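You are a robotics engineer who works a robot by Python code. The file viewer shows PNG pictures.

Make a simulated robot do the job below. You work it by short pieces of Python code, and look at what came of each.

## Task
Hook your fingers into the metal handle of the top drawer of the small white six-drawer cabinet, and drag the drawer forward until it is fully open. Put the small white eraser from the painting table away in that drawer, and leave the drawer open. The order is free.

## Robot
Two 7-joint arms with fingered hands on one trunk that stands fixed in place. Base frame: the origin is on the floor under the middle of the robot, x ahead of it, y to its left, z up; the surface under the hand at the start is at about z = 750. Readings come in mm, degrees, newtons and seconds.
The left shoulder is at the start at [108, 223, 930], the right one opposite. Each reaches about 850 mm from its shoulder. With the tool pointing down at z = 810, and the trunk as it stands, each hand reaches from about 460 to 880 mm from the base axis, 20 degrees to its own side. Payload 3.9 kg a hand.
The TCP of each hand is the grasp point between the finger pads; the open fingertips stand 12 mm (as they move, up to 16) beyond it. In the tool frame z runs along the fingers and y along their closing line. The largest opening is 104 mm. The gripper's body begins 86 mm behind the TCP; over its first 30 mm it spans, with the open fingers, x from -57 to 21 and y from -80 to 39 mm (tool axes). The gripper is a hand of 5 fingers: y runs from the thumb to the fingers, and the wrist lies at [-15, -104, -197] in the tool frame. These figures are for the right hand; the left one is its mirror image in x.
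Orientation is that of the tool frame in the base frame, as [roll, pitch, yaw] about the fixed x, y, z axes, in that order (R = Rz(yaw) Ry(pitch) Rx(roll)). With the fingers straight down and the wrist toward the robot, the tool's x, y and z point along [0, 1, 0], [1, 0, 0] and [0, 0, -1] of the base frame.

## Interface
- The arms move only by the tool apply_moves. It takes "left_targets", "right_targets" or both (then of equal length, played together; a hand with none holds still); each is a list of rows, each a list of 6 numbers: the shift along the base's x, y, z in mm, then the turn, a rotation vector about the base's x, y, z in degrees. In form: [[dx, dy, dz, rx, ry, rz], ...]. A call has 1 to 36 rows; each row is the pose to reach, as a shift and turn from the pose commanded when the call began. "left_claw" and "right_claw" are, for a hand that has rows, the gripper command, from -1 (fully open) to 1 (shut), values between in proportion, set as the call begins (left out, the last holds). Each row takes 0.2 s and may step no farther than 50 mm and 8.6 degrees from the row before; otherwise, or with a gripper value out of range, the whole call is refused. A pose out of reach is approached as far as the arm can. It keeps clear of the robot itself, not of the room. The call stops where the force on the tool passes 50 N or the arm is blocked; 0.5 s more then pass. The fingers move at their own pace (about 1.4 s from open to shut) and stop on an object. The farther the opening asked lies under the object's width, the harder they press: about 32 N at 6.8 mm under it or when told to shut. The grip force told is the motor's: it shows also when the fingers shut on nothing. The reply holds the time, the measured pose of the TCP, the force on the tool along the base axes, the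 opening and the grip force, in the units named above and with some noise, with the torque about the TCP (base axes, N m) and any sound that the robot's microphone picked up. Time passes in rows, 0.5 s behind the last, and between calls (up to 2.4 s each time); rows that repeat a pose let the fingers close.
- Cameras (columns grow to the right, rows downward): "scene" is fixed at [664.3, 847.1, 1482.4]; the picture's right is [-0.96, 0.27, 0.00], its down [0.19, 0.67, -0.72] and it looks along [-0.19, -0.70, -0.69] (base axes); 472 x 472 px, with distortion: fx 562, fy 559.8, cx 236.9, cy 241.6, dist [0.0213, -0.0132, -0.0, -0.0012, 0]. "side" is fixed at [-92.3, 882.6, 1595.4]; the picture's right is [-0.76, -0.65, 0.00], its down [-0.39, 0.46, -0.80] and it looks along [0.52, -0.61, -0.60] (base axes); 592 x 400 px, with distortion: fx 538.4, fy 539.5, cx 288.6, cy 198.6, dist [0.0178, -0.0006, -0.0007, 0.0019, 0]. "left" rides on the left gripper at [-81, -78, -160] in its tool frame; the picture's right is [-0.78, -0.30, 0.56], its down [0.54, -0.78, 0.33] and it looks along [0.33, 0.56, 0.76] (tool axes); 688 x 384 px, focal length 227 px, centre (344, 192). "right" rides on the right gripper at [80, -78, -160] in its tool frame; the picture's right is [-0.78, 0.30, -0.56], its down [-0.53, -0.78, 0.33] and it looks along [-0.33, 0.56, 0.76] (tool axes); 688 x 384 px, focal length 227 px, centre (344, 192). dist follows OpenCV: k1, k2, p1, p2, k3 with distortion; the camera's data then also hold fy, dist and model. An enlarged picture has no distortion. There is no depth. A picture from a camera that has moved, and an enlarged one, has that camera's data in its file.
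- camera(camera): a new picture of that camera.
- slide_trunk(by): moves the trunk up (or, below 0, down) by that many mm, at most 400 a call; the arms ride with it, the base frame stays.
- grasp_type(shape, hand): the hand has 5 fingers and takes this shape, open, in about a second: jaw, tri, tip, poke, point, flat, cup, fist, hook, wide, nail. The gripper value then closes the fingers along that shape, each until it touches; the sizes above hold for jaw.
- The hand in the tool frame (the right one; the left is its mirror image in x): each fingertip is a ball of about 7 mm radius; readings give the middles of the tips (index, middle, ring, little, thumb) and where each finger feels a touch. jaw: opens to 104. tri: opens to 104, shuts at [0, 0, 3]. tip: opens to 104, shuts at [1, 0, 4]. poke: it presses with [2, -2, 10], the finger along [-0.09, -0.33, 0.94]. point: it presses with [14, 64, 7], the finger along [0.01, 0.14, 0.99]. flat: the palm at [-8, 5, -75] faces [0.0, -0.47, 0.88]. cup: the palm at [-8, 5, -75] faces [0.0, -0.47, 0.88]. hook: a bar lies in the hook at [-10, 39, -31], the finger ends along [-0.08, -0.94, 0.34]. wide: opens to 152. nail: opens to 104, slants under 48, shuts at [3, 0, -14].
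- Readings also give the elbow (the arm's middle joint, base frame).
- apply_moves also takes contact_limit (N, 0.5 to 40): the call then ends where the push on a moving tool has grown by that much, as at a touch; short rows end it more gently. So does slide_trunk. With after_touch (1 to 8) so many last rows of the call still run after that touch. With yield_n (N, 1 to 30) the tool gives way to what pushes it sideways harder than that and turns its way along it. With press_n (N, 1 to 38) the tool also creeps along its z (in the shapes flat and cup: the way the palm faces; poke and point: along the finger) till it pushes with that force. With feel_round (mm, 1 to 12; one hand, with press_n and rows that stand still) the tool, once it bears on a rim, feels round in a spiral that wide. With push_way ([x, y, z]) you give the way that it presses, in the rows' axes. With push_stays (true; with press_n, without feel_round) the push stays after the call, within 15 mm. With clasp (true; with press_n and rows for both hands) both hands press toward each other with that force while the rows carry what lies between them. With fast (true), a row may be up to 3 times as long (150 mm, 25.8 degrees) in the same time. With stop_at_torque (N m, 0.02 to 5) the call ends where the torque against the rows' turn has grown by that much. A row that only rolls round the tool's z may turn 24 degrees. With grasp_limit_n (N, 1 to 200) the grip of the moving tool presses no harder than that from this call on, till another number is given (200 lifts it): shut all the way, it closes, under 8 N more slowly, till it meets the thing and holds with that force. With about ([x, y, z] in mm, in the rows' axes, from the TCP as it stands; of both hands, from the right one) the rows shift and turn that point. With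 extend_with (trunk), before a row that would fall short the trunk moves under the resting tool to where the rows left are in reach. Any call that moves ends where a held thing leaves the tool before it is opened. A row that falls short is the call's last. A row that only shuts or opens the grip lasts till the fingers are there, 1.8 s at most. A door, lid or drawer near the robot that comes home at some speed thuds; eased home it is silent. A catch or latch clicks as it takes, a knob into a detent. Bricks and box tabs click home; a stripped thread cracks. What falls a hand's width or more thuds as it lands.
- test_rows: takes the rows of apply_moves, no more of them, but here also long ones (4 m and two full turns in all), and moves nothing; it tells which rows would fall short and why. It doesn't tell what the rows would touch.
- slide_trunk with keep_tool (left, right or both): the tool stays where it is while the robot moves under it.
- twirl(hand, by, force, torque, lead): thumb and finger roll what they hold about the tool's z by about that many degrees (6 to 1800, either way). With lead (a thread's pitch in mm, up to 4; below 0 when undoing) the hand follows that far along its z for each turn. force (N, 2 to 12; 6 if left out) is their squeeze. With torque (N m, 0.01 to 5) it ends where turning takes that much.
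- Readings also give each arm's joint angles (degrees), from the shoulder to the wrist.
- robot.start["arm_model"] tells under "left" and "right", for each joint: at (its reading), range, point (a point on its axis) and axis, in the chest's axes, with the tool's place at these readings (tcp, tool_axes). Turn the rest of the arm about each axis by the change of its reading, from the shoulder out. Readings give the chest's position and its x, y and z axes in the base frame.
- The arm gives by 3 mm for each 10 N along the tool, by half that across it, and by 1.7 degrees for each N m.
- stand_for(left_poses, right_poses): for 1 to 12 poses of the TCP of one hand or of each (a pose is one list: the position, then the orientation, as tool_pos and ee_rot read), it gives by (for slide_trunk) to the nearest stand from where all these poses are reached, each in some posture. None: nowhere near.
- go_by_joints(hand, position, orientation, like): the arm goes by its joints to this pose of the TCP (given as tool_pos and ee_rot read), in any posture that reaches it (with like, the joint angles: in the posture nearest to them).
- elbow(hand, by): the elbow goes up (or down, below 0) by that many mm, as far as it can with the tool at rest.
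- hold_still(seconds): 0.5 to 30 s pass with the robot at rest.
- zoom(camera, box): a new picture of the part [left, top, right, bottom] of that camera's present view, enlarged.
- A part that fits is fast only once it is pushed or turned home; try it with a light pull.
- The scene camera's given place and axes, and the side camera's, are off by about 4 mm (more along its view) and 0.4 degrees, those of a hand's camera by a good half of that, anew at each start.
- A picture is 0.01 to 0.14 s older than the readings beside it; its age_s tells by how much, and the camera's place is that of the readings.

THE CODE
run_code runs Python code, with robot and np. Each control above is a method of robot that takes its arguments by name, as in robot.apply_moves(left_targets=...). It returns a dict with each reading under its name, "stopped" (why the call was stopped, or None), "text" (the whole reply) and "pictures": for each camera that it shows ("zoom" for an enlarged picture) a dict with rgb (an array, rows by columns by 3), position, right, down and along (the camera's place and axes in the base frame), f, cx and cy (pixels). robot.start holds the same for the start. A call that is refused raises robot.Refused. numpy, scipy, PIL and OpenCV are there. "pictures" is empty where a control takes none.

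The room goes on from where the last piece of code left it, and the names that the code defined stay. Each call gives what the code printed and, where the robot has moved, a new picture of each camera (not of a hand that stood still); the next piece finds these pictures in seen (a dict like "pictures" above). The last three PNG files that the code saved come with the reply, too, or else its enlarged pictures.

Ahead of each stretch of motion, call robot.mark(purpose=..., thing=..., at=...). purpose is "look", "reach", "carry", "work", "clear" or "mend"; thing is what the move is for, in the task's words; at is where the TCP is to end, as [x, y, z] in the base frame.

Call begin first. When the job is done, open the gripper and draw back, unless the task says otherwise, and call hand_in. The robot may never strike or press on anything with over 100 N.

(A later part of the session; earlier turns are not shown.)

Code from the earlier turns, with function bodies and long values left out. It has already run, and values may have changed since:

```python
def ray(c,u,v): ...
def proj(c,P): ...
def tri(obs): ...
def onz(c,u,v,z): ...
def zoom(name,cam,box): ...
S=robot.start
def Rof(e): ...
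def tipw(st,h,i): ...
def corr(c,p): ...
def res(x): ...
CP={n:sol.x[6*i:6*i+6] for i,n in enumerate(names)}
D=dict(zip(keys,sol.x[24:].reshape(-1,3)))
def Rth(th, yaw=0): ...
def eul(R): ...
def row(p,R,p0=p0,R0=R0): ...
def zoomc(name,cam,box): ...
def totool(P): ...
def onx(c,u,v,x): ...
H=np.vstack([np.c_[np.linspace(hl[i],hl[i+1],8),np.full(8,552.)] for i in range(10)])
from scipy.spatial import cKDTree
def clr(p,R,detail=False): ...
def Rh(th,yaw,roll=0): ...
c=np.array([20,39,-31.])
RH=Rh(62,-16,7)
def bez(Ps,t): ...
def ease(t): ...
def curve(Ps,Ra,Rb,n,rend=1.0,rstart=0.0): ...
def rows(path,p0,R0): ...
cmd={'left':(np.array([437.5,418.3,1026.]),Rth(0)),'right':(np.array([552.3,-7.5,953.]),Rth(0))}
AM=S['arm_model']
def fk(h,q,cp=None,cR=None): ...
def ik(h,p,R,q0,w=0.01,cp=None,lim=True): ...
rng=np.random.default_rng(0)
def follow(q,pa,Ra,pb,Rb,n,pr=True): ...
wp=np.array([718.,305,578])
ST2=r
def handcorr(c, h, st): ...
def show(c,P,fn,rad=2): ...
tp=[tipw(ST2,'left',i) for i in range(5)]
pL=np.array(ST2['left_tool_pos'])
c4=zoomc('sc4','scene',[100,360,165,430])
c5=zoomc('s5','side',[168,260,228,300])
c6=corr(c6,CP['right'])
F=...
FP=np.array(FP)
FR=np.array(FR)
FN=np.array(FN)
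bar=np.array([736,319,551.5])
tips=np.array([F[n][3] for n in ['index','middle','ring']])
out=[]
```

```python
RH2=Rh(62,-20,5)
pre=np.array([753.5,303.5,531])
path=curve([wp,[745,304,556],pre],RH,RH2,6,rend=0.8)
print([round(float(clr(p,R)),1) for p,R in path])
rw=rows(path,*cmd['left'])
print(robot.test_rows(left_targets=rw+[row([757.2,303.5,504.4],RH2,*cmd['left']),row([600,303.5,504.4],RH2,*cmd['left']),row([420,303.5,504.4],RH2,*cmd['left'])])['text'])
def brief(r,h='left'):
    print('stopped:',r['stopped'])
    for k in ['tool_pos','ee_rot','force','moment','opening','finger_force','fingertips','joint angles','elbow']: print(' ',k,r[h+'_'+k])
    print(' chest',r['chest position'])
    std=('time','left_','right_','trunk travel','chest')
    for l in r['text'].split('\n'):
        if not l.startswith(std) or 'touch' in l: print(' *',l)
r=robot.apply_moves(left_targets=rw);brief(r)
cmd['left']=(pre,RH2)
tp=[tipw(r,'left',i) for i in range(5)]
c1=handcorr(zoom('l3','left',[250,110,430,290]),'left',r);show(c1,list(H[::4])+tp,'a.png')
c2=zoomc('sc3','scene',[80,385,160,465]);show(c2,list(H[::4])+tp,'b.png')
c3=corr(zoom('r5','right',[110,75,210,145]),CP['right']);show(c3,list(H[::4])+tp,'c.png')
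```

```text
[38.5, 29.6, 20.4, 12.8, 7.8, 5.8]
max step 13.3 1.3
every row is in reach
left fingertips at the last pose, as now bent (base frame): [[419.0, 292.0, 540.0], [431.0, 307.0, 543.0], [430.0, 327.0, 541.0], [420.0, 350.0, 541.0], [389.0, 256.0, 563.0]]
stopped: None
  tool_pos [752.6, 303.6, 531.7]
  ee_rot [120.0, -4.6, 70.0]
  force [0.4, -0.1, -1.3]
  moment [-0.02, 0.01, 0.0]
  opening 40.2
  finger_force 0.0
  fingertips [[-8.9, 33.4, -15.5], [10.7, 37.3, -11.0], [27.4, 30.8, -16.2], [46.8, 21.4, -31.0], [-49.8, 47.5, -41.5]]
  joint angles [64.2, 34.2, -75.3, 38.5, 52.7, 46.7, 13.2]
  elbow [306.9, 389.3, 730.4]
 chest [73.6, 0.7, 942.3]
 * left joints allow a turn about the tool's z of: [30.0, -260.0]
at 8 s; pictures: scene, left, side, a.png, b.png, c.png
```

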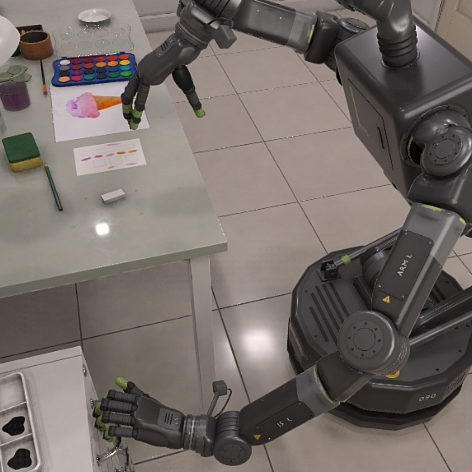

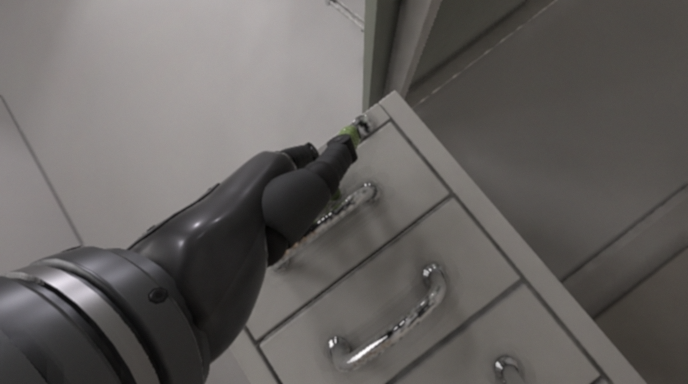

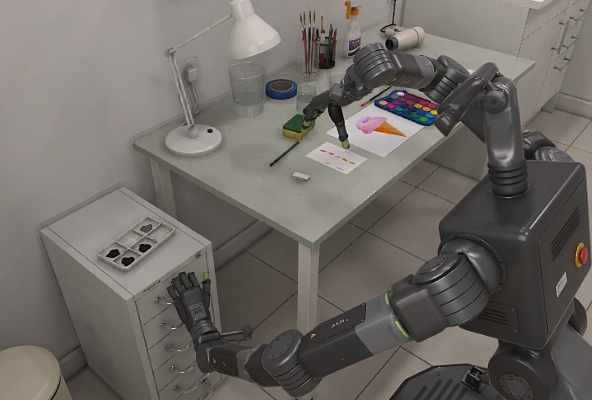

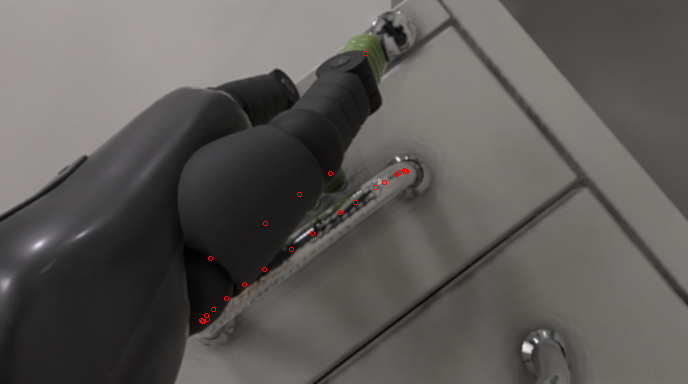

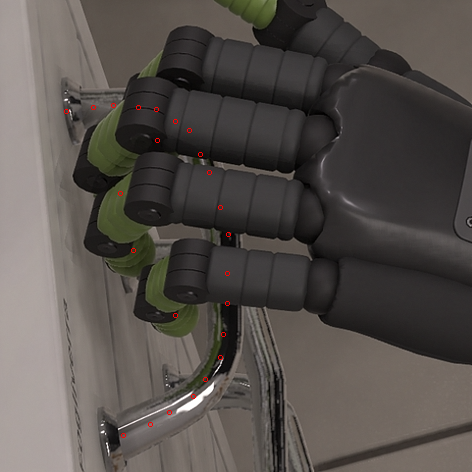

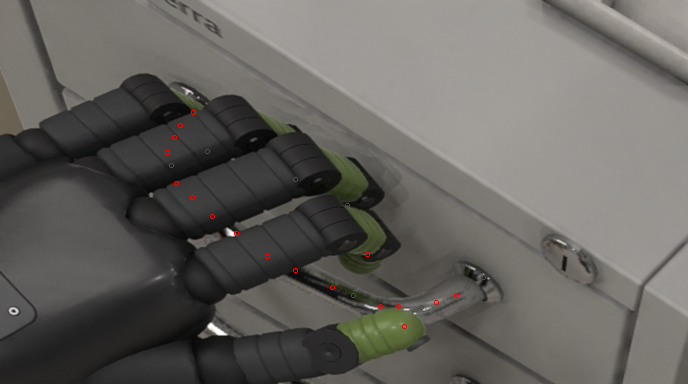

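```python
pts_=[(755.5,303.5,525),(756.8,303.5,519),(757.2,303.5,513),(757.4,303.5,508),(757.4,303.5,503)]
rw=rows([(np.array(p),RH2) for p in pts_],*cmd['left'])
r=robot.apply_moves(left_targets=rw,contact_limit=5);brief(r)
tp=[tipw(r,'left',i) for i in range(5)]
c1=handcorr(zoom('l3','left',[250,110,430,290]),'left',r);show(c1,list(H[::4])+tp,'a.png')
c2=zoomc('sc3','scene',[80,385,160,465]);show(c2,list(H[::4])+tp,'b.png')
c3=corr(zoom('r5','right',[110,75,210,145]),CP['right']);show(c3,list(H[::4])+tp,'c.png')
```

```text
max step 6.3 0.0
stopped: None
  tool_pos [758.3, 303.8, 502.0]
  ee_rot [119.8, -4.6, 69.9]
  force [0.1, 0.6, -1.2]
  moment [0.05, 0.01, -0.01]
  opening 40.0
  finger_force 0.1
  fingertips [[-8.9, 33.4, -15.5], [10.7, 37.3, -11.0], [27.4, 30.8, -16.2], [46.8, 21.4, -31.0], [-49.8, 47.5, -41.5]]
  joint angles [66.8, 18.1, -83.0, 5.1, 49.8, 59.9, 27.6]
  elbow [339.7, 306.8, 712.9]
 chest [73.2, 0.8, 943.2]
 * left joints allow a turn about the tool's z of: [0.0, 0.0]
at 10 s; pictures: scene, left, side, a.png, b.png, c.png
```

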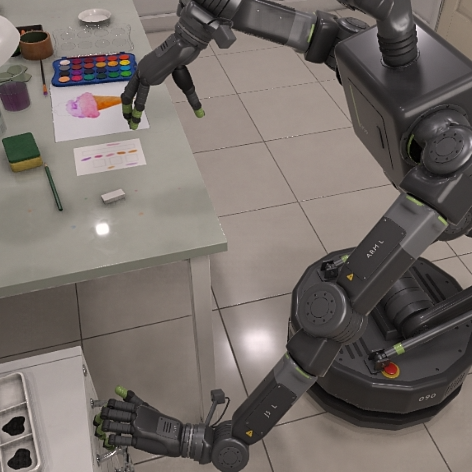

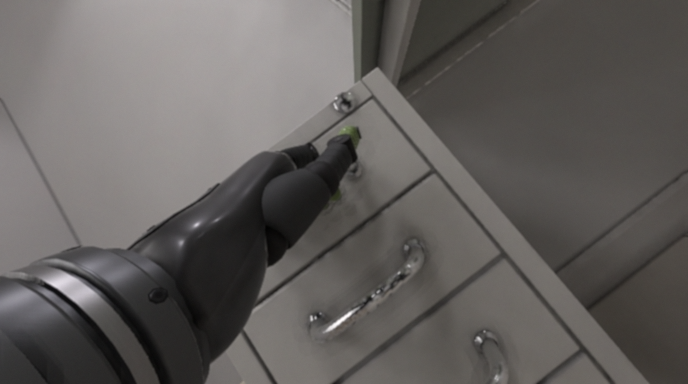

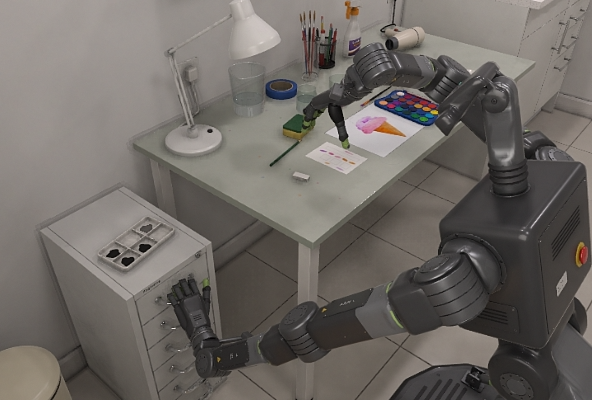

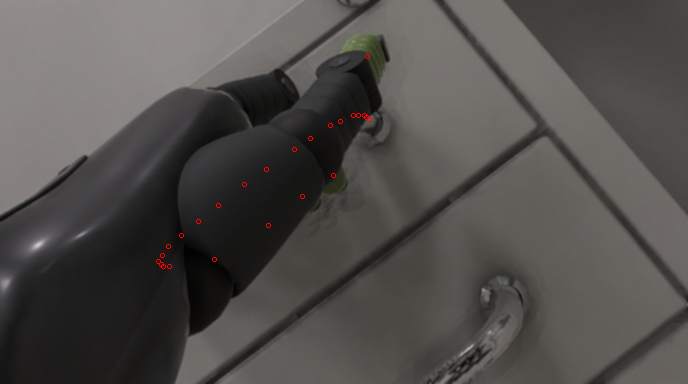

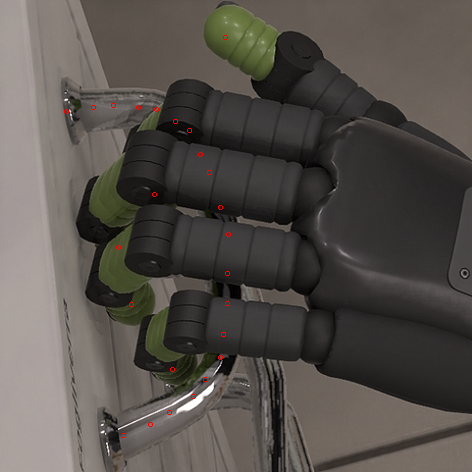

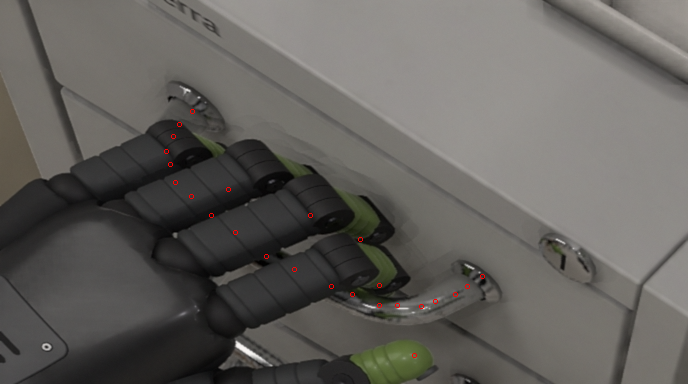

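```python
cmd['left']=(np.array([757.4,303.5,503.]),RH2)
robot.mark(purpose='work',thing='top drawer, dragged open by its handle',at=[470,303,503])
rw=[[-d,0,0,0,0,0] for d in (2,5,9,14,20,30,45,60,80)]
r=robot.apply_moves(left_targets=rw,contact_limit=18);brief(r)
c2=zoomc('sc3','scene',[70,330,210,470])
c3=corr(zoom('r5','right',[70,60,230,170]),CP['right'])
c4=zoomc('s5','side',[130,235,280,345])
```

```text
stopped: None
  tool_pos [678.8, 303.7, 503.6]
  ee_rot [120.1, -4.5, 70.1]
  force [1.6, 1.6, 1.6]
  moment [-0.11, 0.15, -0.02]
  opening 40.0
  finger_force 0.0
  fingertips [[-7.5, 32.6, -17.2], [10.7, 37.3, -11.0], [27.4, 30.8, -16.2], [46.8, 21.4, -31.0], [-49.8, 47.5, -41.5]]
  joint angles [50.7, 41.8, -66.4, 55.2, 54.0, 46.7, 3.0]
  elbow [245.3, 428.6, 711.1]
 chest [73.0, 0.2, 941.5]
 * left_touch: [[-12.2, 45.1, -27.0], -, -, -, -]
 * left joints allow a turn about the tool's z of: [160.0, -340.0]
at 13 s; pictures: scene, left, side, 058_zoom.png, 059_zoom.png, 060_zoom.png
```

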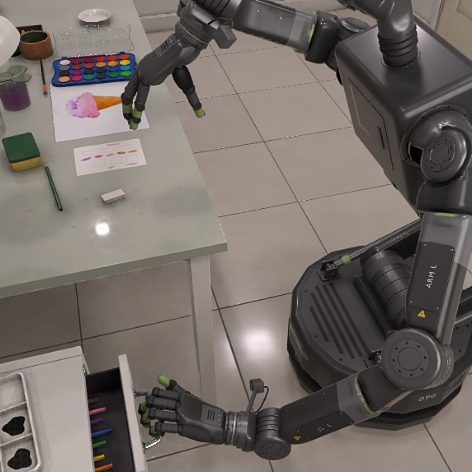

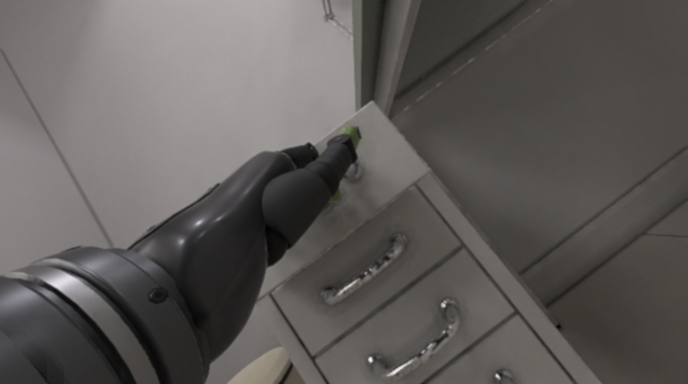

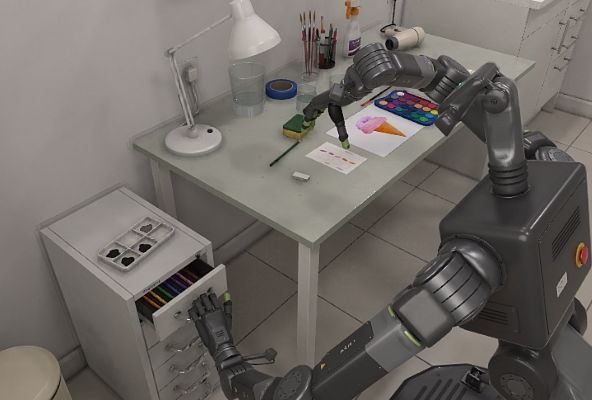

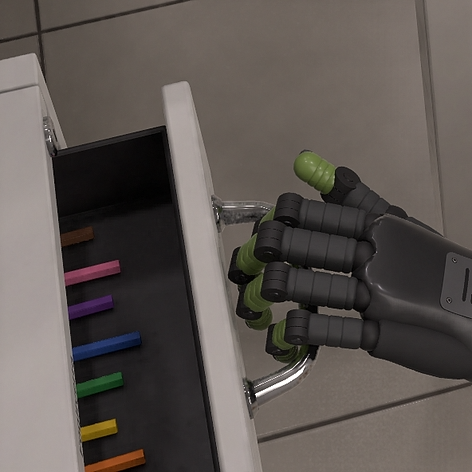

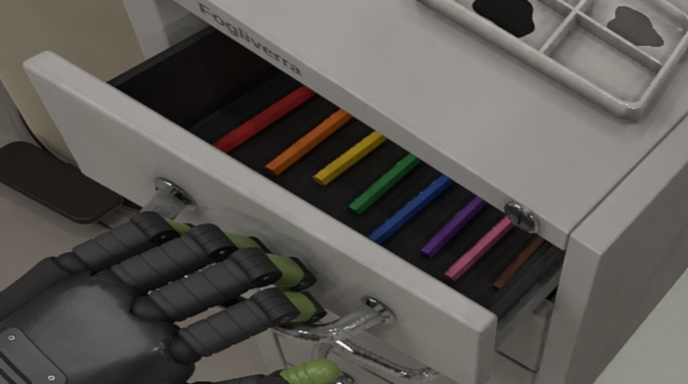

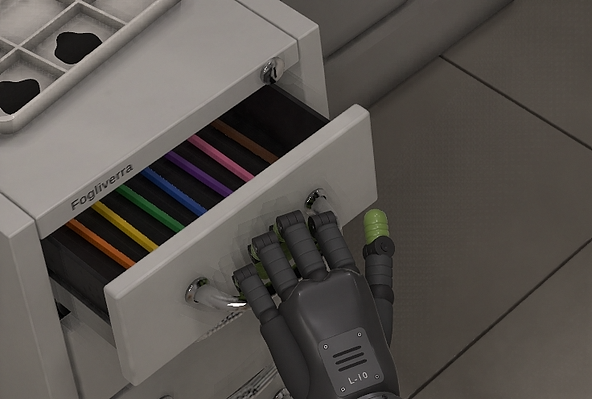

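```python
cmd['left']=(np.array([677.4,303.5,503.]),RH2)
rw=[[-d,0,0,0,0,0] for d in range(10,301,10)]
t=robot.test_rows(left_targets=rw)['text'];print(t)
if 'every row' in t:
    r=robot.apply_moves(left_targets=rw,contact_limit=8);brief(r)
    c2=zoomc('sc3','scene',[60,272,260,472])
    c3=corr(zoom('r5','right',[0,60,260,240]),CP['right'])
    c4=zoomc('s5','side',[120,235,340,400])
```

```text
every row is in reach
left fingertips at the last pose, as now bent (base frame): [[375.0, 293.0, 539.0], [388.0, 307.0, 541.0], [387.0, 327.0, 540.0], [378.0, 350.0, 540.0], [347.0, 256.0, 561.0]]
stopped: stopped in row 25 (left hand): the force on the tool changed by as much as was asked; the commanded pose now lies on the row's line, as far along as the tool got
  tool_pos [440.0, 302.9, 503.9]
  ee_rot [120.2, -4.5, 70.0]
  force [4.5, -0.7, 1.7]
  moment [0.0, 0.2, 0.08]
  opening 40.0
  finger_force 0.1
  fingertips [[-7.5, 32.6, -17.2], [10.7, 37.3, -11.0], [27.4, 30.8, -16.2], [46.8, 21.4, -31.0], [-49.8, 47.5, -41.5]]
  joint angles [18.5, 63.4, -64.6, 92.5, 66.6, 64.2, -22.3]
  elbow [109.1, 507.5, 765.8]
 chest [71.9, 1.8, 943.5]
 * left_touch: [[-10.7, 41.5, -23.7], -, -, -, -]
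 * left joints allow a turn about the tool's z of: [110.0, -130.0]
 * stopped in row 25 (left hand): the force on the tool changed by as much as was asked; the commanded pose now lies on the row's line, as far along as the tool got
at 24 s; pictures: scene, left, side, 064_zoom.png, 065_zoom.png, 066_zoom.png
```

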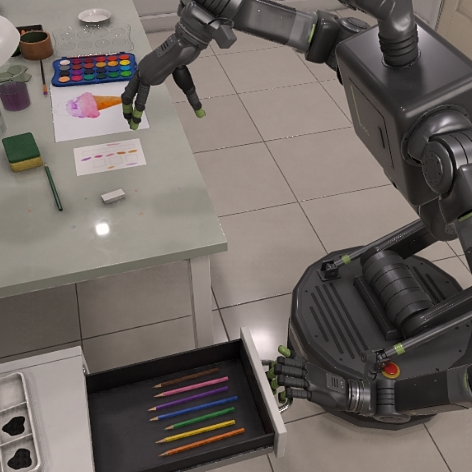

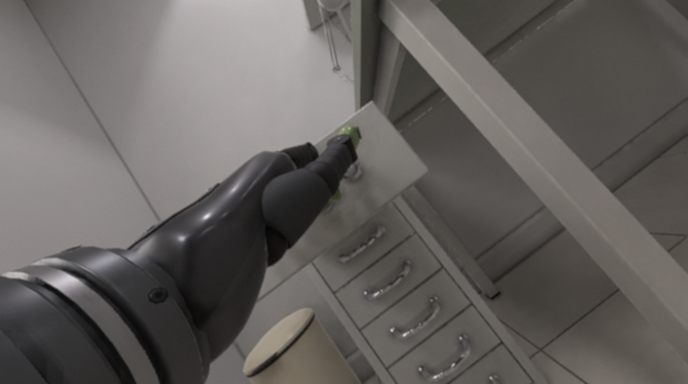

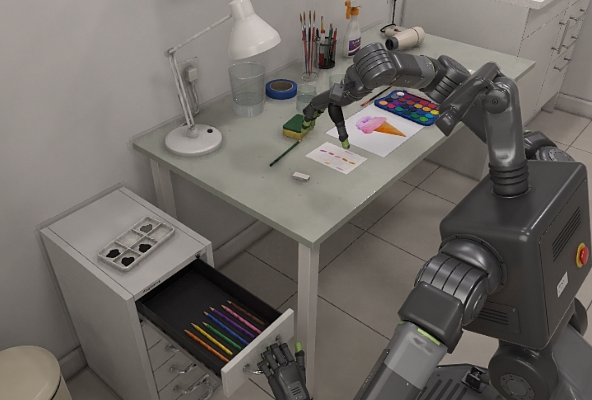

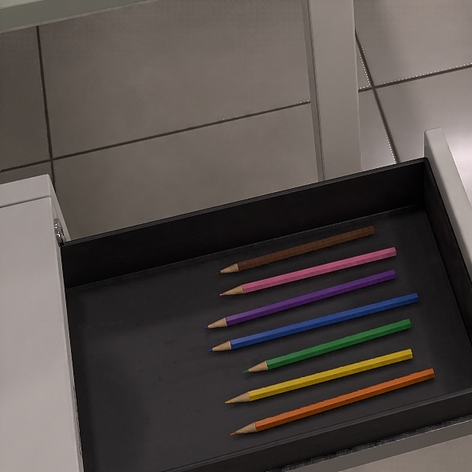

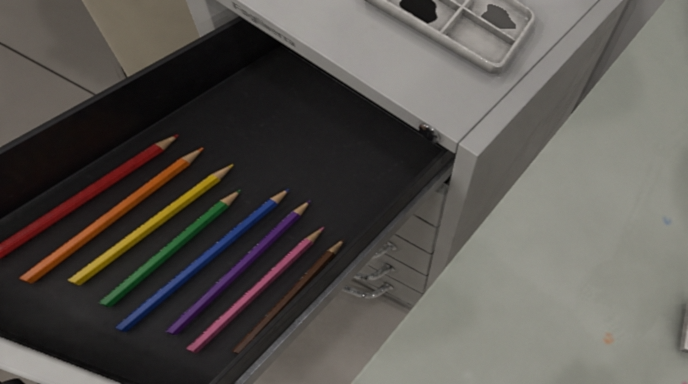

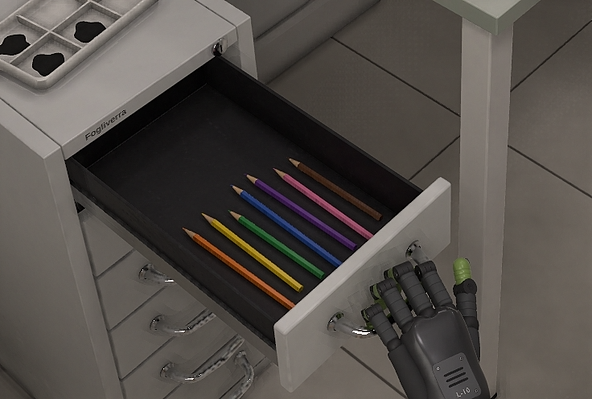

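```python
def feet():
    a=corr(zoom('ft1','side',[235,330,305,385]),CP['side']);return a
x0=r['left_tool_pos'][0]
r=robot.apply_moves(left_targets=[[-d,0,0,0,0,0] for d in (1.5,3,4.5,6,7.5,9)],contact_limit=10);brief(r)
c2=zoomc('sc3','scene',[215,320,345,460])
c5=zoomc('s6','side',[205,295,325,400])
print('drawer front corner before',onz(c4,441,178,596),onz(c4,283,334,596))
```

```text
stopped: stopped in row 6 (left hand): the force on the tool changed by as much as was asked; the commanded pose now lies on the row's line, as far along as the tool got
  tool_pos [439.4, 302.7, 504.5]
  ee_rot [120.7, -4.1, 70.4]
  force [7.3, 0.3, 1.6]
  moment [-0.04, 0.36, 0.1]
  opening 39.5
  finger_force 0.0
  fingertips [[-7.6, 31.8, -17.2], [10.7, 37.3, -11.0], [27.4, 30.8, -16.2], [46.8, 21.4, -31.0], [-49.8, 47.5, -41.5]]
  joint angles [18.1, 63.8, -64.2, 93.3, 67.3, 63.7, -22.6]
  elbow [110.4, 508.4, 768.8]
 chest [72.3, 1.9, 943.4]
 * left_touch: [[-11.9, 41.0, -23.5], -, -, -, -]
 * left joints allow a turn about the tool's z of: [110.0, -130.0]
 * stopped in row 6 (left hand): the force on the tool changed by as much as was asked; the commanded pose now lies on the row's line, as far along as the tool got
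drawer front corner before [477.73 204.71 596.  ] [466.31 434.52 596.  ]
at 26 s; pictures: scene, side, 069_zoom.png, 070_zoom.png
```

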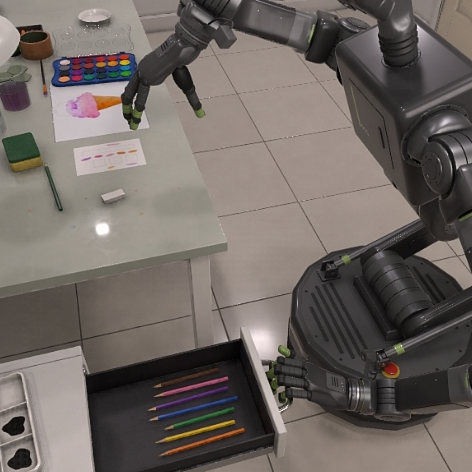

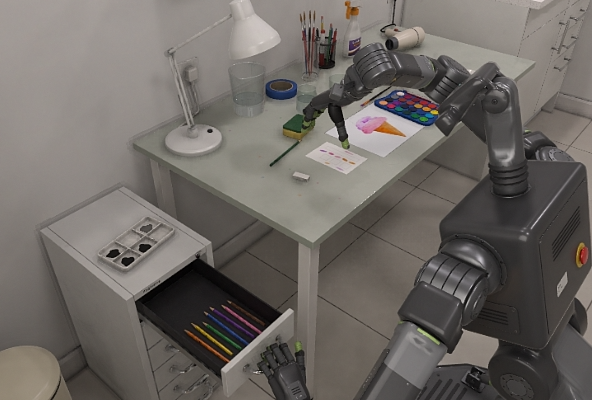

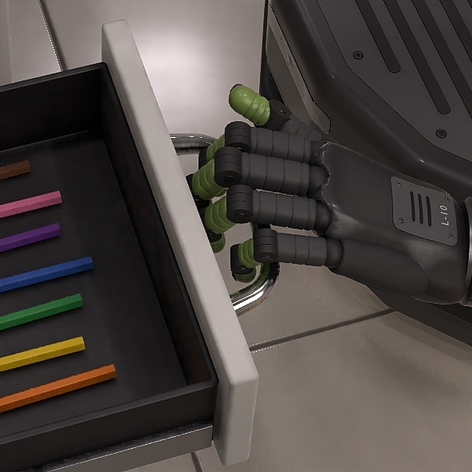

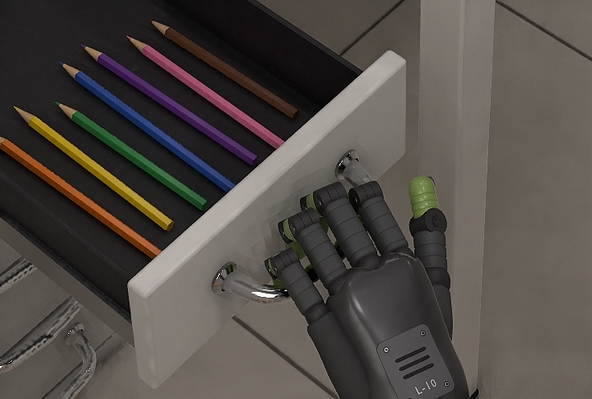

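```python
ST3=r
print('feet',onz(c5,224,279,551.8),onz(c5,349,166,551.8))
print('front corners',onz(c5,141,296,596),onz(c5,406,58,596),onz(c2,257,376,596),onz(c2,128,21,596))
d1=zoomc('d1','scene',[75,320,227,472]);d2=corr(zoom('d2','right',[20,70,220,215]),CP['right']);d3=zoomc('d3','side',[130,250,300,390])
print(d2['position'],S['pictures']['right']['position'])
```

```text
feet [463.14 374.26 551.8 ] [461.79 263.27 551.8 ]
front corners [467.28 434.49 596.  ] [466.95 202.3  596.  ] [464.9  433.06 596.  ] [464.13 205.62 596.  ]
[ 473.57   71.11 1111.88] [ 475.9   71.8 1112.5]
at 26 s; pictures: 072_zoom.png, 073_zoom.png, 074_zoom.png
```

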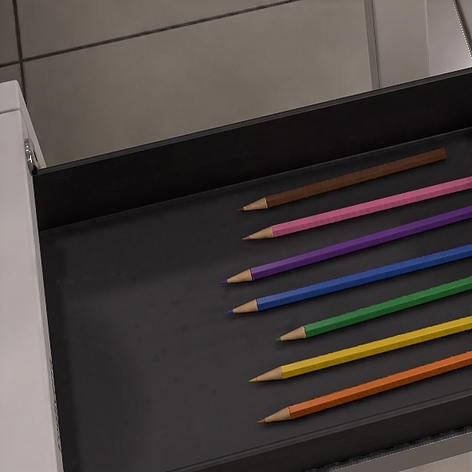

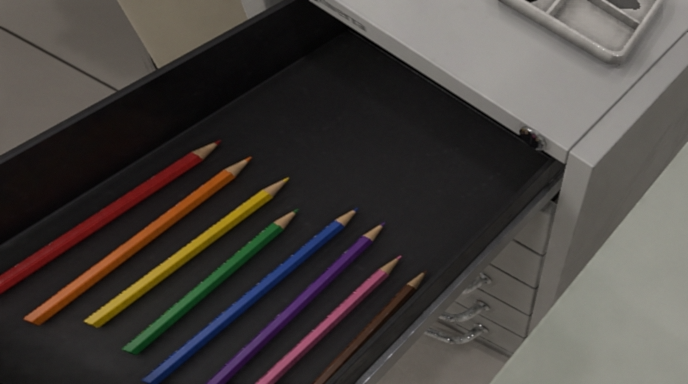

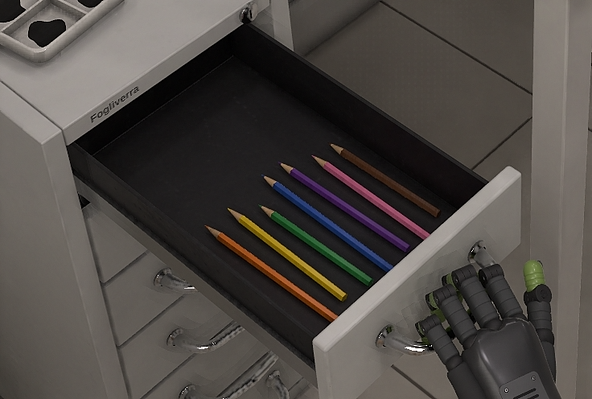

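```python
for nm,a,b,cc in [('brown',(238,210),(427,271),(329,143)),('pink',(243,239),(402,256),(311,154)),('purple',(222,283),(384,223),(278,162)),('blue',(227,314),(357,209),(262,176)),('green',(276,339),(299,209),(259,205)),('yellow',(248,381),(290,178),(227,208)),('orange',(257,422),(252,157),(205,225))]:
    print(nm,*tri([(d1,*a),(d2,*b),(d3,*cc)]))
print('red',onz(d2,221,140,510))
print('rim right',tri([(d1,33,171),(d3,245,24)]),'rim front right',tri([(c2,104,63),(c5,362,72)]))
E=np.mean([D[k] for k in ['e0','e1','e2','e3']],axis=0)
ax=(D['e0']-D['e1'])+(D['e3']-D['e2']);print('eraser',E,np.degrees(np.arctan2(ax[1],ax[0])),np.linalg.norm(ax)/2,np.linalg.norm(D['e0']-D['e3']))
def allsol(h,p,R,n=40):
    rg=np.array(AM[h]['range']);o=[]
    for i in range(n):
        q,e=ik(h,np.array(p,float),R,rng.uniform(rg[:,0],rg[:,1]),w=0.001)
        if e<1:o.append(q)
    for q in sorted(o,key=lambda q:(q[5]>0,q[2])): J=fk(h,q)[2];print('  ',q.round(0),'elb',J[3].round(0),'wr',J[5].round(0))
for nm,p,R in [('pick across',[669,-66,757],Rth(0,-75.4)),('pick along',[669,-66,757],Rth(0,14.6)),('place',[705,320,515],Rth(0,-75)),('place',[705,320,515],Rth(0,0))]:
    print(nm);allsol('left',p,R,25)
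```

```text
brown [666.89 240.15 518.86] [0.67 1.33 0.75]
pink [667.96 261.03 519.73] [0.55 1.67 1.7 ]
purple [684.87 287.1  519.27] [0.38 1.33 1.09]
blue [684.83 307.39 517.96] [0.77 1.45 0.8 ]
green [660.76 332.1  519.64] [0.38 0.5  0.76]
yellow [680.26 352.74 518.54] [0.44 1.26 0.87]
orange [679.77 378.55 519.42] [0.24 1.   0.87]
red [682.01 403.89 510.  ]
rim right (array([778.  , 234.05, 599.12]), array([1.01, 1.01])) rim front right (array([484.3 , 225.16, 589.19]), array([0.35, 0.35]))
eraser [668.7  -66.49 760.23] 14.625809388357865 43.43418919381148 19.244669460277745
pick across
   [117.   7. -99.  54. 121. -56. -36.] elb [433. 243. 965.] wr [657.  39. 954.]
   [ 98.   3. -57.  54.  80. -76. -32.] elb [431. 224. 873.] wr [657.  39. 954.]
   [ 98.   3. -57.  54.  80. -76. -32.] elb [431. 223. 872.] wr [657.  39. 954.]
   [ 89.  -6. -30.  54.  54. -89. -38.] elb [417. 176. 830.] wr [657.  39. 954.]
   [115.   7. -94.  54. -64.  58. 145.] elb [434. 244. 953.] wr [657.  39. 954.]
   [107.   7. -77.  54. -81.  66. 148.] elb [435. 241. 915.] wr [657.  39. 954.]
   [103.   5. -68.  54. -90.  71. 148.] elb [434. 235. 894.] wr [657.  39. 954.]
   [  85.  -21.    1.   54. -159.   99.  129.] elb [393. 104. 820.] wr [657.  39. 954.]
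pick along
   [ 131.   -5. -118.   67.   82.  -69.   91.] elb [ 415.  174. 1033.] wr [564. -78. 954.]
   [113.  -1. -90.  67.  56. -87.  84.] elb [434. 196. 948.] wr [564. -78. 954.]
   [103.  -3. -74.  67.  40. -95.  76.] elb [432. 188. 894.] wr [564. -78. 954.]
   [100.  -4. -69.  67.  34. -97.  73.] elb [430. 183. 878.] wr [564. -78. 954.]
   [ 97.  -5. -64.  67.  29. -99.  70.] elb [426. 176. 863.] wr [564. -78. 954.]
   [  96.   -6.  -62.   67.   27. -100.   69.] elb [424. 173. 857.] wr [564. -78. 954.]
   [  96.   -6.  -62.   67.   27. -100.   69.] elb [424. 173. 857.] wr [564. -78. 954.]
   [  90.   -9.  -52.   67.   15. -102.   62.] elb [413. 154. 831.] wr [564. -78. 954.]
   [  79.  -23.  -27.   67.  -16. -102.   43.] elb [372.  87. 788.] wr [564. -78. 954.]
   [ 124.   -3. -107.   67. -108.   76.  -91.] elb [ 426.  188. 1001.] wr [564. -78. 954.]
   [ 123.   -3. -106.   67. -109.   77.  -91.] elb [427. 189. 998.] wr [564. -78. 954.]
   [ 107.   -2.  -80.   67. -133.   92. -100.] elb [434. 193. 915.] wr [564. -78. 954.]
   [  79.  -23.  -27.   67.  164.  102. -137.] elb [372.  88. 788.] wr [564. -78. 954.]
   [  79.  -23.  -26.   67.  163.  102. -137.] elb [371.  86. 788.] wr [564. -78. 954.]
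place
place
   [ 113.   32. -147.   66.   66.  -13.   71.] elb [393. 385. 927.] wr [601. 335. 712.]
   [ 111.   34. -140.   66.   67.  -16.   65.] elb [385. 397. 916.] wr [601. 335. 712.]
   [  94.   43. -104.   66.   59.  -32.   46.] elb [350. 431. 852.] wr [601. 335. 712.]
   [ 74.  41. -66.  66.  48. -44.  31.] elb [320. 426. 784.] wr [601. 335. 712.]
   [ 61.  33. -35.  66.  36. -54.  16.] elb [303. 390. 725.] wr [601. 335. 712.]
   [ 63.  -9.  41.  66. -11. -65. -36.] elb [338. 184. 699.] wr [601. 335. 712.]
   [ 101.   41. -118.   66. -117.   26. -128.] elb [362. 423. 878.] wr [600. 335. 712.]
   [  89.   43.  -94.   66. -123.   35. -138.] elb [342. 433. 835.] wr [600. 335. 712.]
   [  71.   41.  -61.   66. -134.   46. -151.] elb [317. 422. 774.] wr [600. 335. 712.]
   [  65.   37.  -47.   66. -139.   51. -158.] elb [308. 407. 746.] wr [600. 335. 712.]
   [  63.   35.  -42.   66. -141.   52. -160.] elb [306. 401. 737.] wr [600. 335. 712.]
   [  57.   27.  -23.   66. -151.   58. -171.] elb [299. 364. 703.] wr [600. 335. 712.]
   [ 66. -12.  48.  66. 164.  64. 139.] elb [347. 168. 712.] wr [601. 335. 712.]
   [112.  -7. 144.  66. 119.  29.  85.] elb [435. 194. 923.] wr [601. 335. 712.]
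   [112.  -7. 144.  66. 119.  29.  85.] elb [435. 195. 924.] wr [601. 335. 712.]
   [113.  -5. 147.  66. 118.  27.  83.] elb [435. 203. 929.] wr [601. 335. 712.]
   [113.  -5. 147.  66. 118.  27.  83.] elb [435. 203. 929.] wr [601. 335. 712.]
   [113.  -5. 147.  66. 118.  27.  83.] elb [435. 203. 929.] wr [601. 335. 712.]
at 26 s; pictures: none, as the robot has not moved
```

```python
qn=np.array(ST3['left_joint angles'])
def boxd(P,lo,hi): return np.linalg.norm(np.maximum(np.maximum(np.array(lo)-P,P-np.array(hi)),0),axis=-1)
def bodypts(h,q):
    p,R,J=fk(h,q);sx=1 if h=='left' else -1
    P=[];r_=[]
    for a,b,rr in [(J[2],J[3],55),(J[3],J[4],55),(J[4],J[5],50),(J[5],J[6],50)]:
        for t in np.linspace(0,1,5):P.append(a+(b-a)*t);r_.append(rr)
    for t,rr in [((15,-70,-150),45),((15,-20,-110),42),((15,30,-70),42),((15,50,-20),35),((0,-45,-30),25),((0,-55,0),12),((0,55,0),12),((-81,-78,-160),30)]:
        P.append(p+R@(np.array(t)*[sx,1,1]));r_.append(rr)
    return np.array(P),np.array(r_)
def roomclr(h,q):
    P,r_=bodypts(h,q)
    return [round(float((boxd(P,lo,hi)-r_).min())) for lo,hi in [([480,-1200,680],[1200,118,750]),([463,203,500],[779,435,597]),([779,181,0],[1180,457,640])]]
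RE=Rth(0,-75.4)
for A,RA in [((415,305,620),RH2),((410,310,720),Rh(50,-25,3)),((420,310,800),Rh(40,-30,0))]:
    qa=follow(qn,[440,303,504],RH2,A,RA,6,pr=False)
    qb,e=ik('left',np.array([668.7,-66.5,835]),RE,np.array([112,7,-77,54,99,-75,-32.]))
    print('A',A,qa.round(0),'B',qb.round(0),e)
    for t in np.linspace(0,1,11):
        q=qa+(qb-qa)*t;p,R,J=fk('left',q);print('  ',round(t,1),p.round(0),eul(R).round(0),'elb',J[3].round(0),roomclr('left',q))
pr=np.array([470,-330,985.])
qr=np.array(ST3['right_joint angles'])
for t in np.linspace(0,1,6)[1:]:
    qr,e=ik('right',cmd['right'][0]+(pr-cmd['right'][0])*t,Rth(0),qr);print(qr.round(0),round(e,1),fk('right',qr)[2][3].round(0))
Pl,rl=bodypts('left',ik('left',np.array([668.7,-66.5,757]),RE,qb)[0]);Pr,rr_=bodypts('right',qr)
print('arm-arm',(np.linalg.norm(Pl[:,None]-Pr[None],axis=2)-rl[:,None]-rr_[None]).min())
```

```text
A (415, 305, 620) [ 14.  83. -63. 117.  76.  67. -31.] B [114.   5. -74.  50. 101. -73. -31.] 0.00033714858207238465
   0.0 [415. 305. 620.] [120.  -5.  70.] elb [110. 546. 872.] [167, 51, 320]
   0.1 [465. 289. 580.] [125.  -5.  68.] elb [123. 535. 829.] [147, 2, 264]
   0.2 [519. 264. 552.] [130.  -5.  65.] elb [149. 518. 793.] [132, -28, 205]
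   0.3 [574. 229. 538.] [135.  -4.  61.] elb [188. 496. 766.] [109, -36, 146]
   0.4 [625. 186. 541.] [140.  -2.  56.] elb [234. 468. 752.] [69, -34, 90]
   0.5 [668. 137. 561.] [145.  -1.  50.] elb [285. 436. 754.] [17, -1, 59]
   0.6 [699.  86. 597.] [150.   0.  44.] elb [334. 400. 771.] [-34, 48, 71]
   0.7 [716.  37. 646.] [156.   1.  36.] elb [377. 361. 803.] [-42, 111, 114]
   0.8 [716.  -6. 704.] [163.   1.  29.] elb [411. 319. 847.] [-35, 175, 160]
   0.9 [700. -41. 768.] [171.   0.  21.] elb [430. 275. 900.] [-2, 241, 220]
   1.0 [669. -66. 835.] [180.  -0.  15.] elb [435. 230. 956.] [70, 306, 290]
A (410, 310, 720) [ 20. 111. -62. 137.  87.  58. -22.] B [114.   5. -74.  50. 101. -73. -31.] 0.00033714858207238465
   0.0 [410. 310. 720.] [131.  -3.  65.] elb [ 118.  534. 1031.] [167, 106, 336]
   0.1 [449. 321. 678.] [134.  -3.  65.] elb [110. 548. 973.] [171, 51, 284]
   0.2 [496. 318. 642.] [137.  -3.  64.] elb [122. 550. 914.] [166, -3, 227]
   0.3 [547. 298. 617.] [141.  -2.  62.] elb [152. 541. 863.] [146, -12, 169]
   0.4 [598. 262. 605.] [144.   0.  58.] elb [197. 521. 825.] [110, -19, 113]
   0.5 [646. 213. 610.] [148.   1.  53.] elb [251. 490. 805.] [57, -12, 64]
   0.6 [683. 155. 633.] [152.   2.  46.] elb [308. 450. 804.] [-10, 7, 43]
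   0.7 [707.  93. 671.] [157.   3.  39.] elb [360. 403. 822.] [-42, 77, 97]
   0.8 [712.  32. 720.] [163.   2.  30.] elb [402. 349. 857.] [-32, 153, 142]
   0.9 [699. -22. 776.] [171.   1.  22.] elb [428. 291. 904.] [6, 232, 211]
   1.0 [669. -66. 835.] [180.  -0.  15.] elb [435. 230. 956.] [70, 306, 290]
A (420, 310, 800) [ 28. 132. -54. 140.  85.  45.   4.] B [114.   5. -74.  50. 101. -73. -31.] 0.00033714858207238465
   0.0 [420. 310. 800.] [140.  -0.  60.] elb [  91.  475. 1138.] [180, 174, 354]
   0.1 [462. 355. 774.] [140.  -2.  65.] elb [  77.  515. 1074.] [215, 135, 306]
   0.2 [507. 381. 743.] [141.  -1.  69.] elb [  84.  541. 1006.] [235, 99, 250]
   0.3 [555. 382. 712.] [143.   1.  70.] elb [113. 550. 940.] [234, 70, 190]
   0.4 [606. 356. 687.] [147.   3.  68.] elb [160. 544. 886.] [203, 48, 131]
   0.5 [654. 306. 677.] [150.   5.  63.] elb [219. 521. 850.] [155, 40, 81]
   0.6 [693. 238. 683.] [154.   6.  56.] elb [283. 483. 835.] [80, 50, 58]
   0.7 [717. 158. 706.] [159.   6.  47.] elb [344. 432. 842.] [-8, 78, 75]
   0.8 [721.  76. 743.] [164.   5.  37.] elb [394. 371. 868.] [-15, 144, 129]
   0.9 [705.  -1. 788.] [171.   2.  26.] elb [425. 303. 909.] [18, 227, 204]
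   1.0 [669. -66. 835.] [180.  -0.  15.] elb [435. 230. 956.] [70, 306, 290]
[ 127.   27.  -67.  104. -104.  107. -108.] 0.0 [ 392. -357. 1025.]
[ 127.   38.  -64.  110. -101.  107. -113.] 0.0 [ 363. -411. 1015.]
[ 126.   49.  -61.  114.  -97.  108. -119.] 0.0 [ 325. -458. 1003.]
[ 126.   59.  -57.  115.  -94.  107. -128.] 0.0 [ 280. -496.  989.]
[ 126.   69.  -55.  113.  -91.  106. -138.] 0.0 [ 233. -523.  976.]
arm-arm 276.4651202354672
at 26 s; pictures: none, as the robot has not moved
```

```python
cmd['left']=(np.array([439.0,303.5,503.]),RH2)
U=np.array([438.5,303.5,538.])
B=np.array([668.7,-66.5,825])
RP=Rth(0,0)
def tryit(ctrl,rs,re,n=24):
    path=curve([U]+ctrl+[B],RH2,RE,n,rstart=rs,rend=re)
    tail=[(B-[0,0,68],RE),(B,RE),(np.array([680,130,830.]),Rth(0,-45)),(np.array([705,320,700.]),Rth(0,-5)),(np.array([710,328,522.]),RP)]
    rw=rows([(U,RH2)]+path+tail,*cmd['left'])
    N=len(rw);rr=[]
    for i in range(N):
        t=ease(min(1,(i+1)/12));rr.append(list((pr-cmd['right'][0])*t)+[0,0,0])
    print(robot.test_rows(left_targets=rw,right_targets=rr)['text'])
    return path
for ctrl,rs,re in [([[425,303,760],[600,230,980],[669,-66,930]],0.1,0.9),([[425,303,760],[560,300,1000],[669,-40,950]],0.05,0.7),([[425,303,760],[600,230,980],[669,-66,930]],0.3,1.0)]:
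    path=tryit(ctrl,rs,re)
    q=qn.copy()
    for i,(p,R) in enumerate(path):
        # follow with a mild pull of joint 3 toward the posture the arm has used so far
        q0=q.copy();q0[2]+=0.6*(-68-q[2])
        q,e=ik('left',p,R,q0,w=0.02)
        if i%2: print('  ',p.round(0),q.round(0),round(e,1),'elb',fk('left',q)[2][3].round(0),roomclr('left',q))
```

```text
max step 231.6 41.9
left hand would fall short: row 19, 20, 21, 22, 23, 24, 25, 26, 27, 28 (row 19: joint 2 at its end (1 is at the shoulder); short by 28.0 mm and 4.0 degrees; another posture of the arm reaches the last pose; with extend_with the robot looks for a place from which the rows are in reach)
left fingertips at the last pose, as now bent (base frame): [[740.0, 320.0, 539.0], [745.0, 338.0, 533.0], [739.0, 356.0, 538.0], [729.0, 375.0, 552.0], [756.0, 278.0, 564.0]]
right fingertips at the last pose, as now bent (base frame): [[527.0, -325.0, 983.0], [528.0, -342.0, 982.0], [528.0, -359.0, 986.0], [526.0, -374.0, 1005.0], [410.0, -331.0, 984.0]]
   [438. 303. 563.] [ 19.  73. -65. 105.  72.  64. -27.] 0.0 elb [114. 530. 814.] [170, -10, 296]
   [441. 301. 606.] [ 21.  81. -66. 114.  77.  60. -29.] 0.0 elb [117. 543. 858.] [156, 29, 292]
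   [451. 293. 662.] [ 26.  91. -64. 125.  82.  51. -30.] 0.0 elb [118. 550. 920.] [142, 33, 286]
   [471. 276. 726.] [ 36. 100. -57. 133.  90.  32. -27.] 0.0 elb [107. 548. 972.] [121, 79, 284]
   [501. 247. 789.] [ 33. 101. -30. 133. 111.   6. -35.] 0.1 elb [114. 546. 983.] [109, 146, 286]
   [538. 203. 844.] [ 76.  76. -44. 126.  88. -38.  -8.] 0.0 elb [192. 537. 889.] [117, 208, 292]
   [577. 146. 883.] [101.  58. -59. 111.  92. -55.  -8.] 0.0 elb [296. 491. 910.] [123, 255, 301]
   [612.  82. 901.] [112.  41. -66.  94.  97. -65. -13.] 0.0 elb [368. 422. 945.] [128, 289, 305]
   [640.  19. 899.] [116.  25. -69.  75. 100. -71. -19.] 0.0 elb [411. 343. 965.] [131, 312, 305]
   [659. -31. 879.] [116.  12. -70.  59. 100. -75. -26.] 0.0 elb [430. 272. 968.] [115, 318, 304]
   [667. -60. 849.] [114.   5. -70.  50.  99. -76. -31.] 0.0 elb [435. 232. 958.] [84, 307, 296]
   [669. -66. 825.] [111.   5. -70.  51.  97. -74. -31.] 0.0 elb [436. 229. 943.] [60, 292, 284]
max step 231.6 41.9
left hand would fall short: row 18, 19, 20, 21, 22, 23, 24, 25, 26, 27, 28, 29, 30 (row 18: joint 2 at its end (1 is at the shoulder); short by 37.0 mm and 2.0 degrees; another posture of the arm reaches the last pose; with extend_with the robot looks for a place from which the rows are in reach)
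left fingertips at the last pose, as now bent (base frame): [[740.0, 320.0, 539.0], [745.0, 338.0, 533.0], [739.0, 356.0, 538.0], [729.0, 375.0, 552.0], [756.0, 278.0, 564.0]]
right fingertips at the last pose, as now bent (base frame): [[527.0, -325.0, 983.0], [528.0, -342.0, 982.0], [528.0, -359.0, 986.0], [526.0, -374.0, 1005.0], [410.0, -331.0, 984.0]]
   [438. 303. 564.] [ 19.  74. -65. 106.  72.  62. -27.] 0.0 elb [114. 532. 820.] [169, -10, 295]
   [440. 303. 609.] [ 23.  85. -65. 116.  76.  55. -27.] 0.0 elb [118. 547. 880.] [154, 31, 290]
   [448. 299. 669.] [ 29.  98. -61. 126.  78.  40. -22.] 0.0 elb [113. 549. 958.] [141, 43, 285]
   [466. 288. 737.] [ 28. 110. -42. 130.  66.  21.   4.] 0.0 elb [ 110.  536. 1028.] [124, 100, 286]
   [495. 264. 807.] [  8. 139. -18. 124.  61.  32.  33.] 0.0 elb [ 177.  443. 1162.] [118, 176, 294]
   [533. 220. 867.] [  4. 147.   0. 111.  30.  35.  77.] 0.0 elb [ 205.  401. 1187.] [129, 245, 303]
   [574. 159. 904.] [-10. 147.  27.  94.  -4.  45. 114.] 0.0 elb [ 265.  393. 1161.] [145, 290, 310]
   [611.  90. 916.] [-42. 147.  78.  76. -48.  66. 145.] 0.1 elb [ 363.  385. 1058.] [152, 312, 320]
   [640.  25. 906.] [-52. 147.  90.  81. -61.  61. 153.] 45.4 elb [ 380.  384. 1017.] [130, 301, 307]
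   [658. -26. 881.] [-56. 147.  90.  86. -66.  51. 157.] 78.9 elb [385. 384. 997.] [98, 283, 290]
   [667. -57. 849.] [-60. 147.  90.  89. -70.  45. 159.] 97.9 elb [390. 384. 977.] [66, 263, 274]
   [669. -66. 825.] [-63. 147.  90.  90. -73.  43. 160.] 103.2 elb [392. 384. 963.] [43, 247, 262]
max step 231.6 41.9
every row is in reach
left fingertips at the last pose, as now bent (base frame): [[740.0, 320.0, 539.0], [745.0, 338.0, 533.0], [739.0, 356.0, 538.0], [729.0, 375.0, 552.0], [756.0, 278.0, 564.0]]
right fingertips at the last pose, as now bent (base frame): [[527.0, -325.0, 983.0], [528.0, -342.0, 982.0], [528.0, -359.0, 986.0], [526.0, -374.0, 1005.0], [410.0, -331.0, 984.0]]
   [438. 303. 563.] [ 19.  73. -65. 105.  72.  64. -27.] 0.0 elb [114. 530. 814.] [170, -10, 296]
   [441. 301. 606.] [ 21.  79. -66. 113.  77.  63. -30.] 0.0 elb [117. 541. 849.] [158, 29, 294]
   [451. 293. 662.] [ 24.  86. -65. 123.  84.  60. -34.] 0.0 elb [119. 548. 890.] [148, 29, 292]
   [471. 276. 726.] [ 31.  93. -62. 133.  94.  53. -38.] 0.0 elb [118. 551. 928.] [132, 71, 293]
   [501. 247. 789.] [ 44.  95. -54. 139. 116.  34. -49.] 0.0 elb [114. 550. 945.] [126, 135, 297]
   [538. 203. 844.] [ 158.   81. -147.  137.  164.   21.  -82.] 0.4 elb [161. 545. 963.] [110, 195, 303]
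   [577. 146. 883.] [ 164.   57. -147.  125.  164.   13.  -63.] 9.9 elb [ 233.  491. 1070.] [101, 238, 294]
   [612.  82. 901.] [125.  51. -90. 110.  81. -35.  13.] 0.0 elb [321. 466. 984.] [114, 279, 300]
   [640.  19. 899.] [118.  34. -78.  91.  92. -51.  -4.] 0.0 elb [386. 391. 971.] [120, 305, 302]
   [659. -31. 879.] [115.  19. -74.  73.  96. -62. -16.] 0.0 elb [421. 313. 963.] [108, 313, 303]
   [667. -60. 849.] [113.   9. -72.  58.  98. -70. -25.] 0.0 elb [433. 255. 953.] [84, 303, 295]
   [669. -66. 825.] [112.   5. -71.  51.  97. -74. -31.] 0.0 elb [436. 230. 944.] [60, 293, 284]
at 26 s; pictures: scene, side
```

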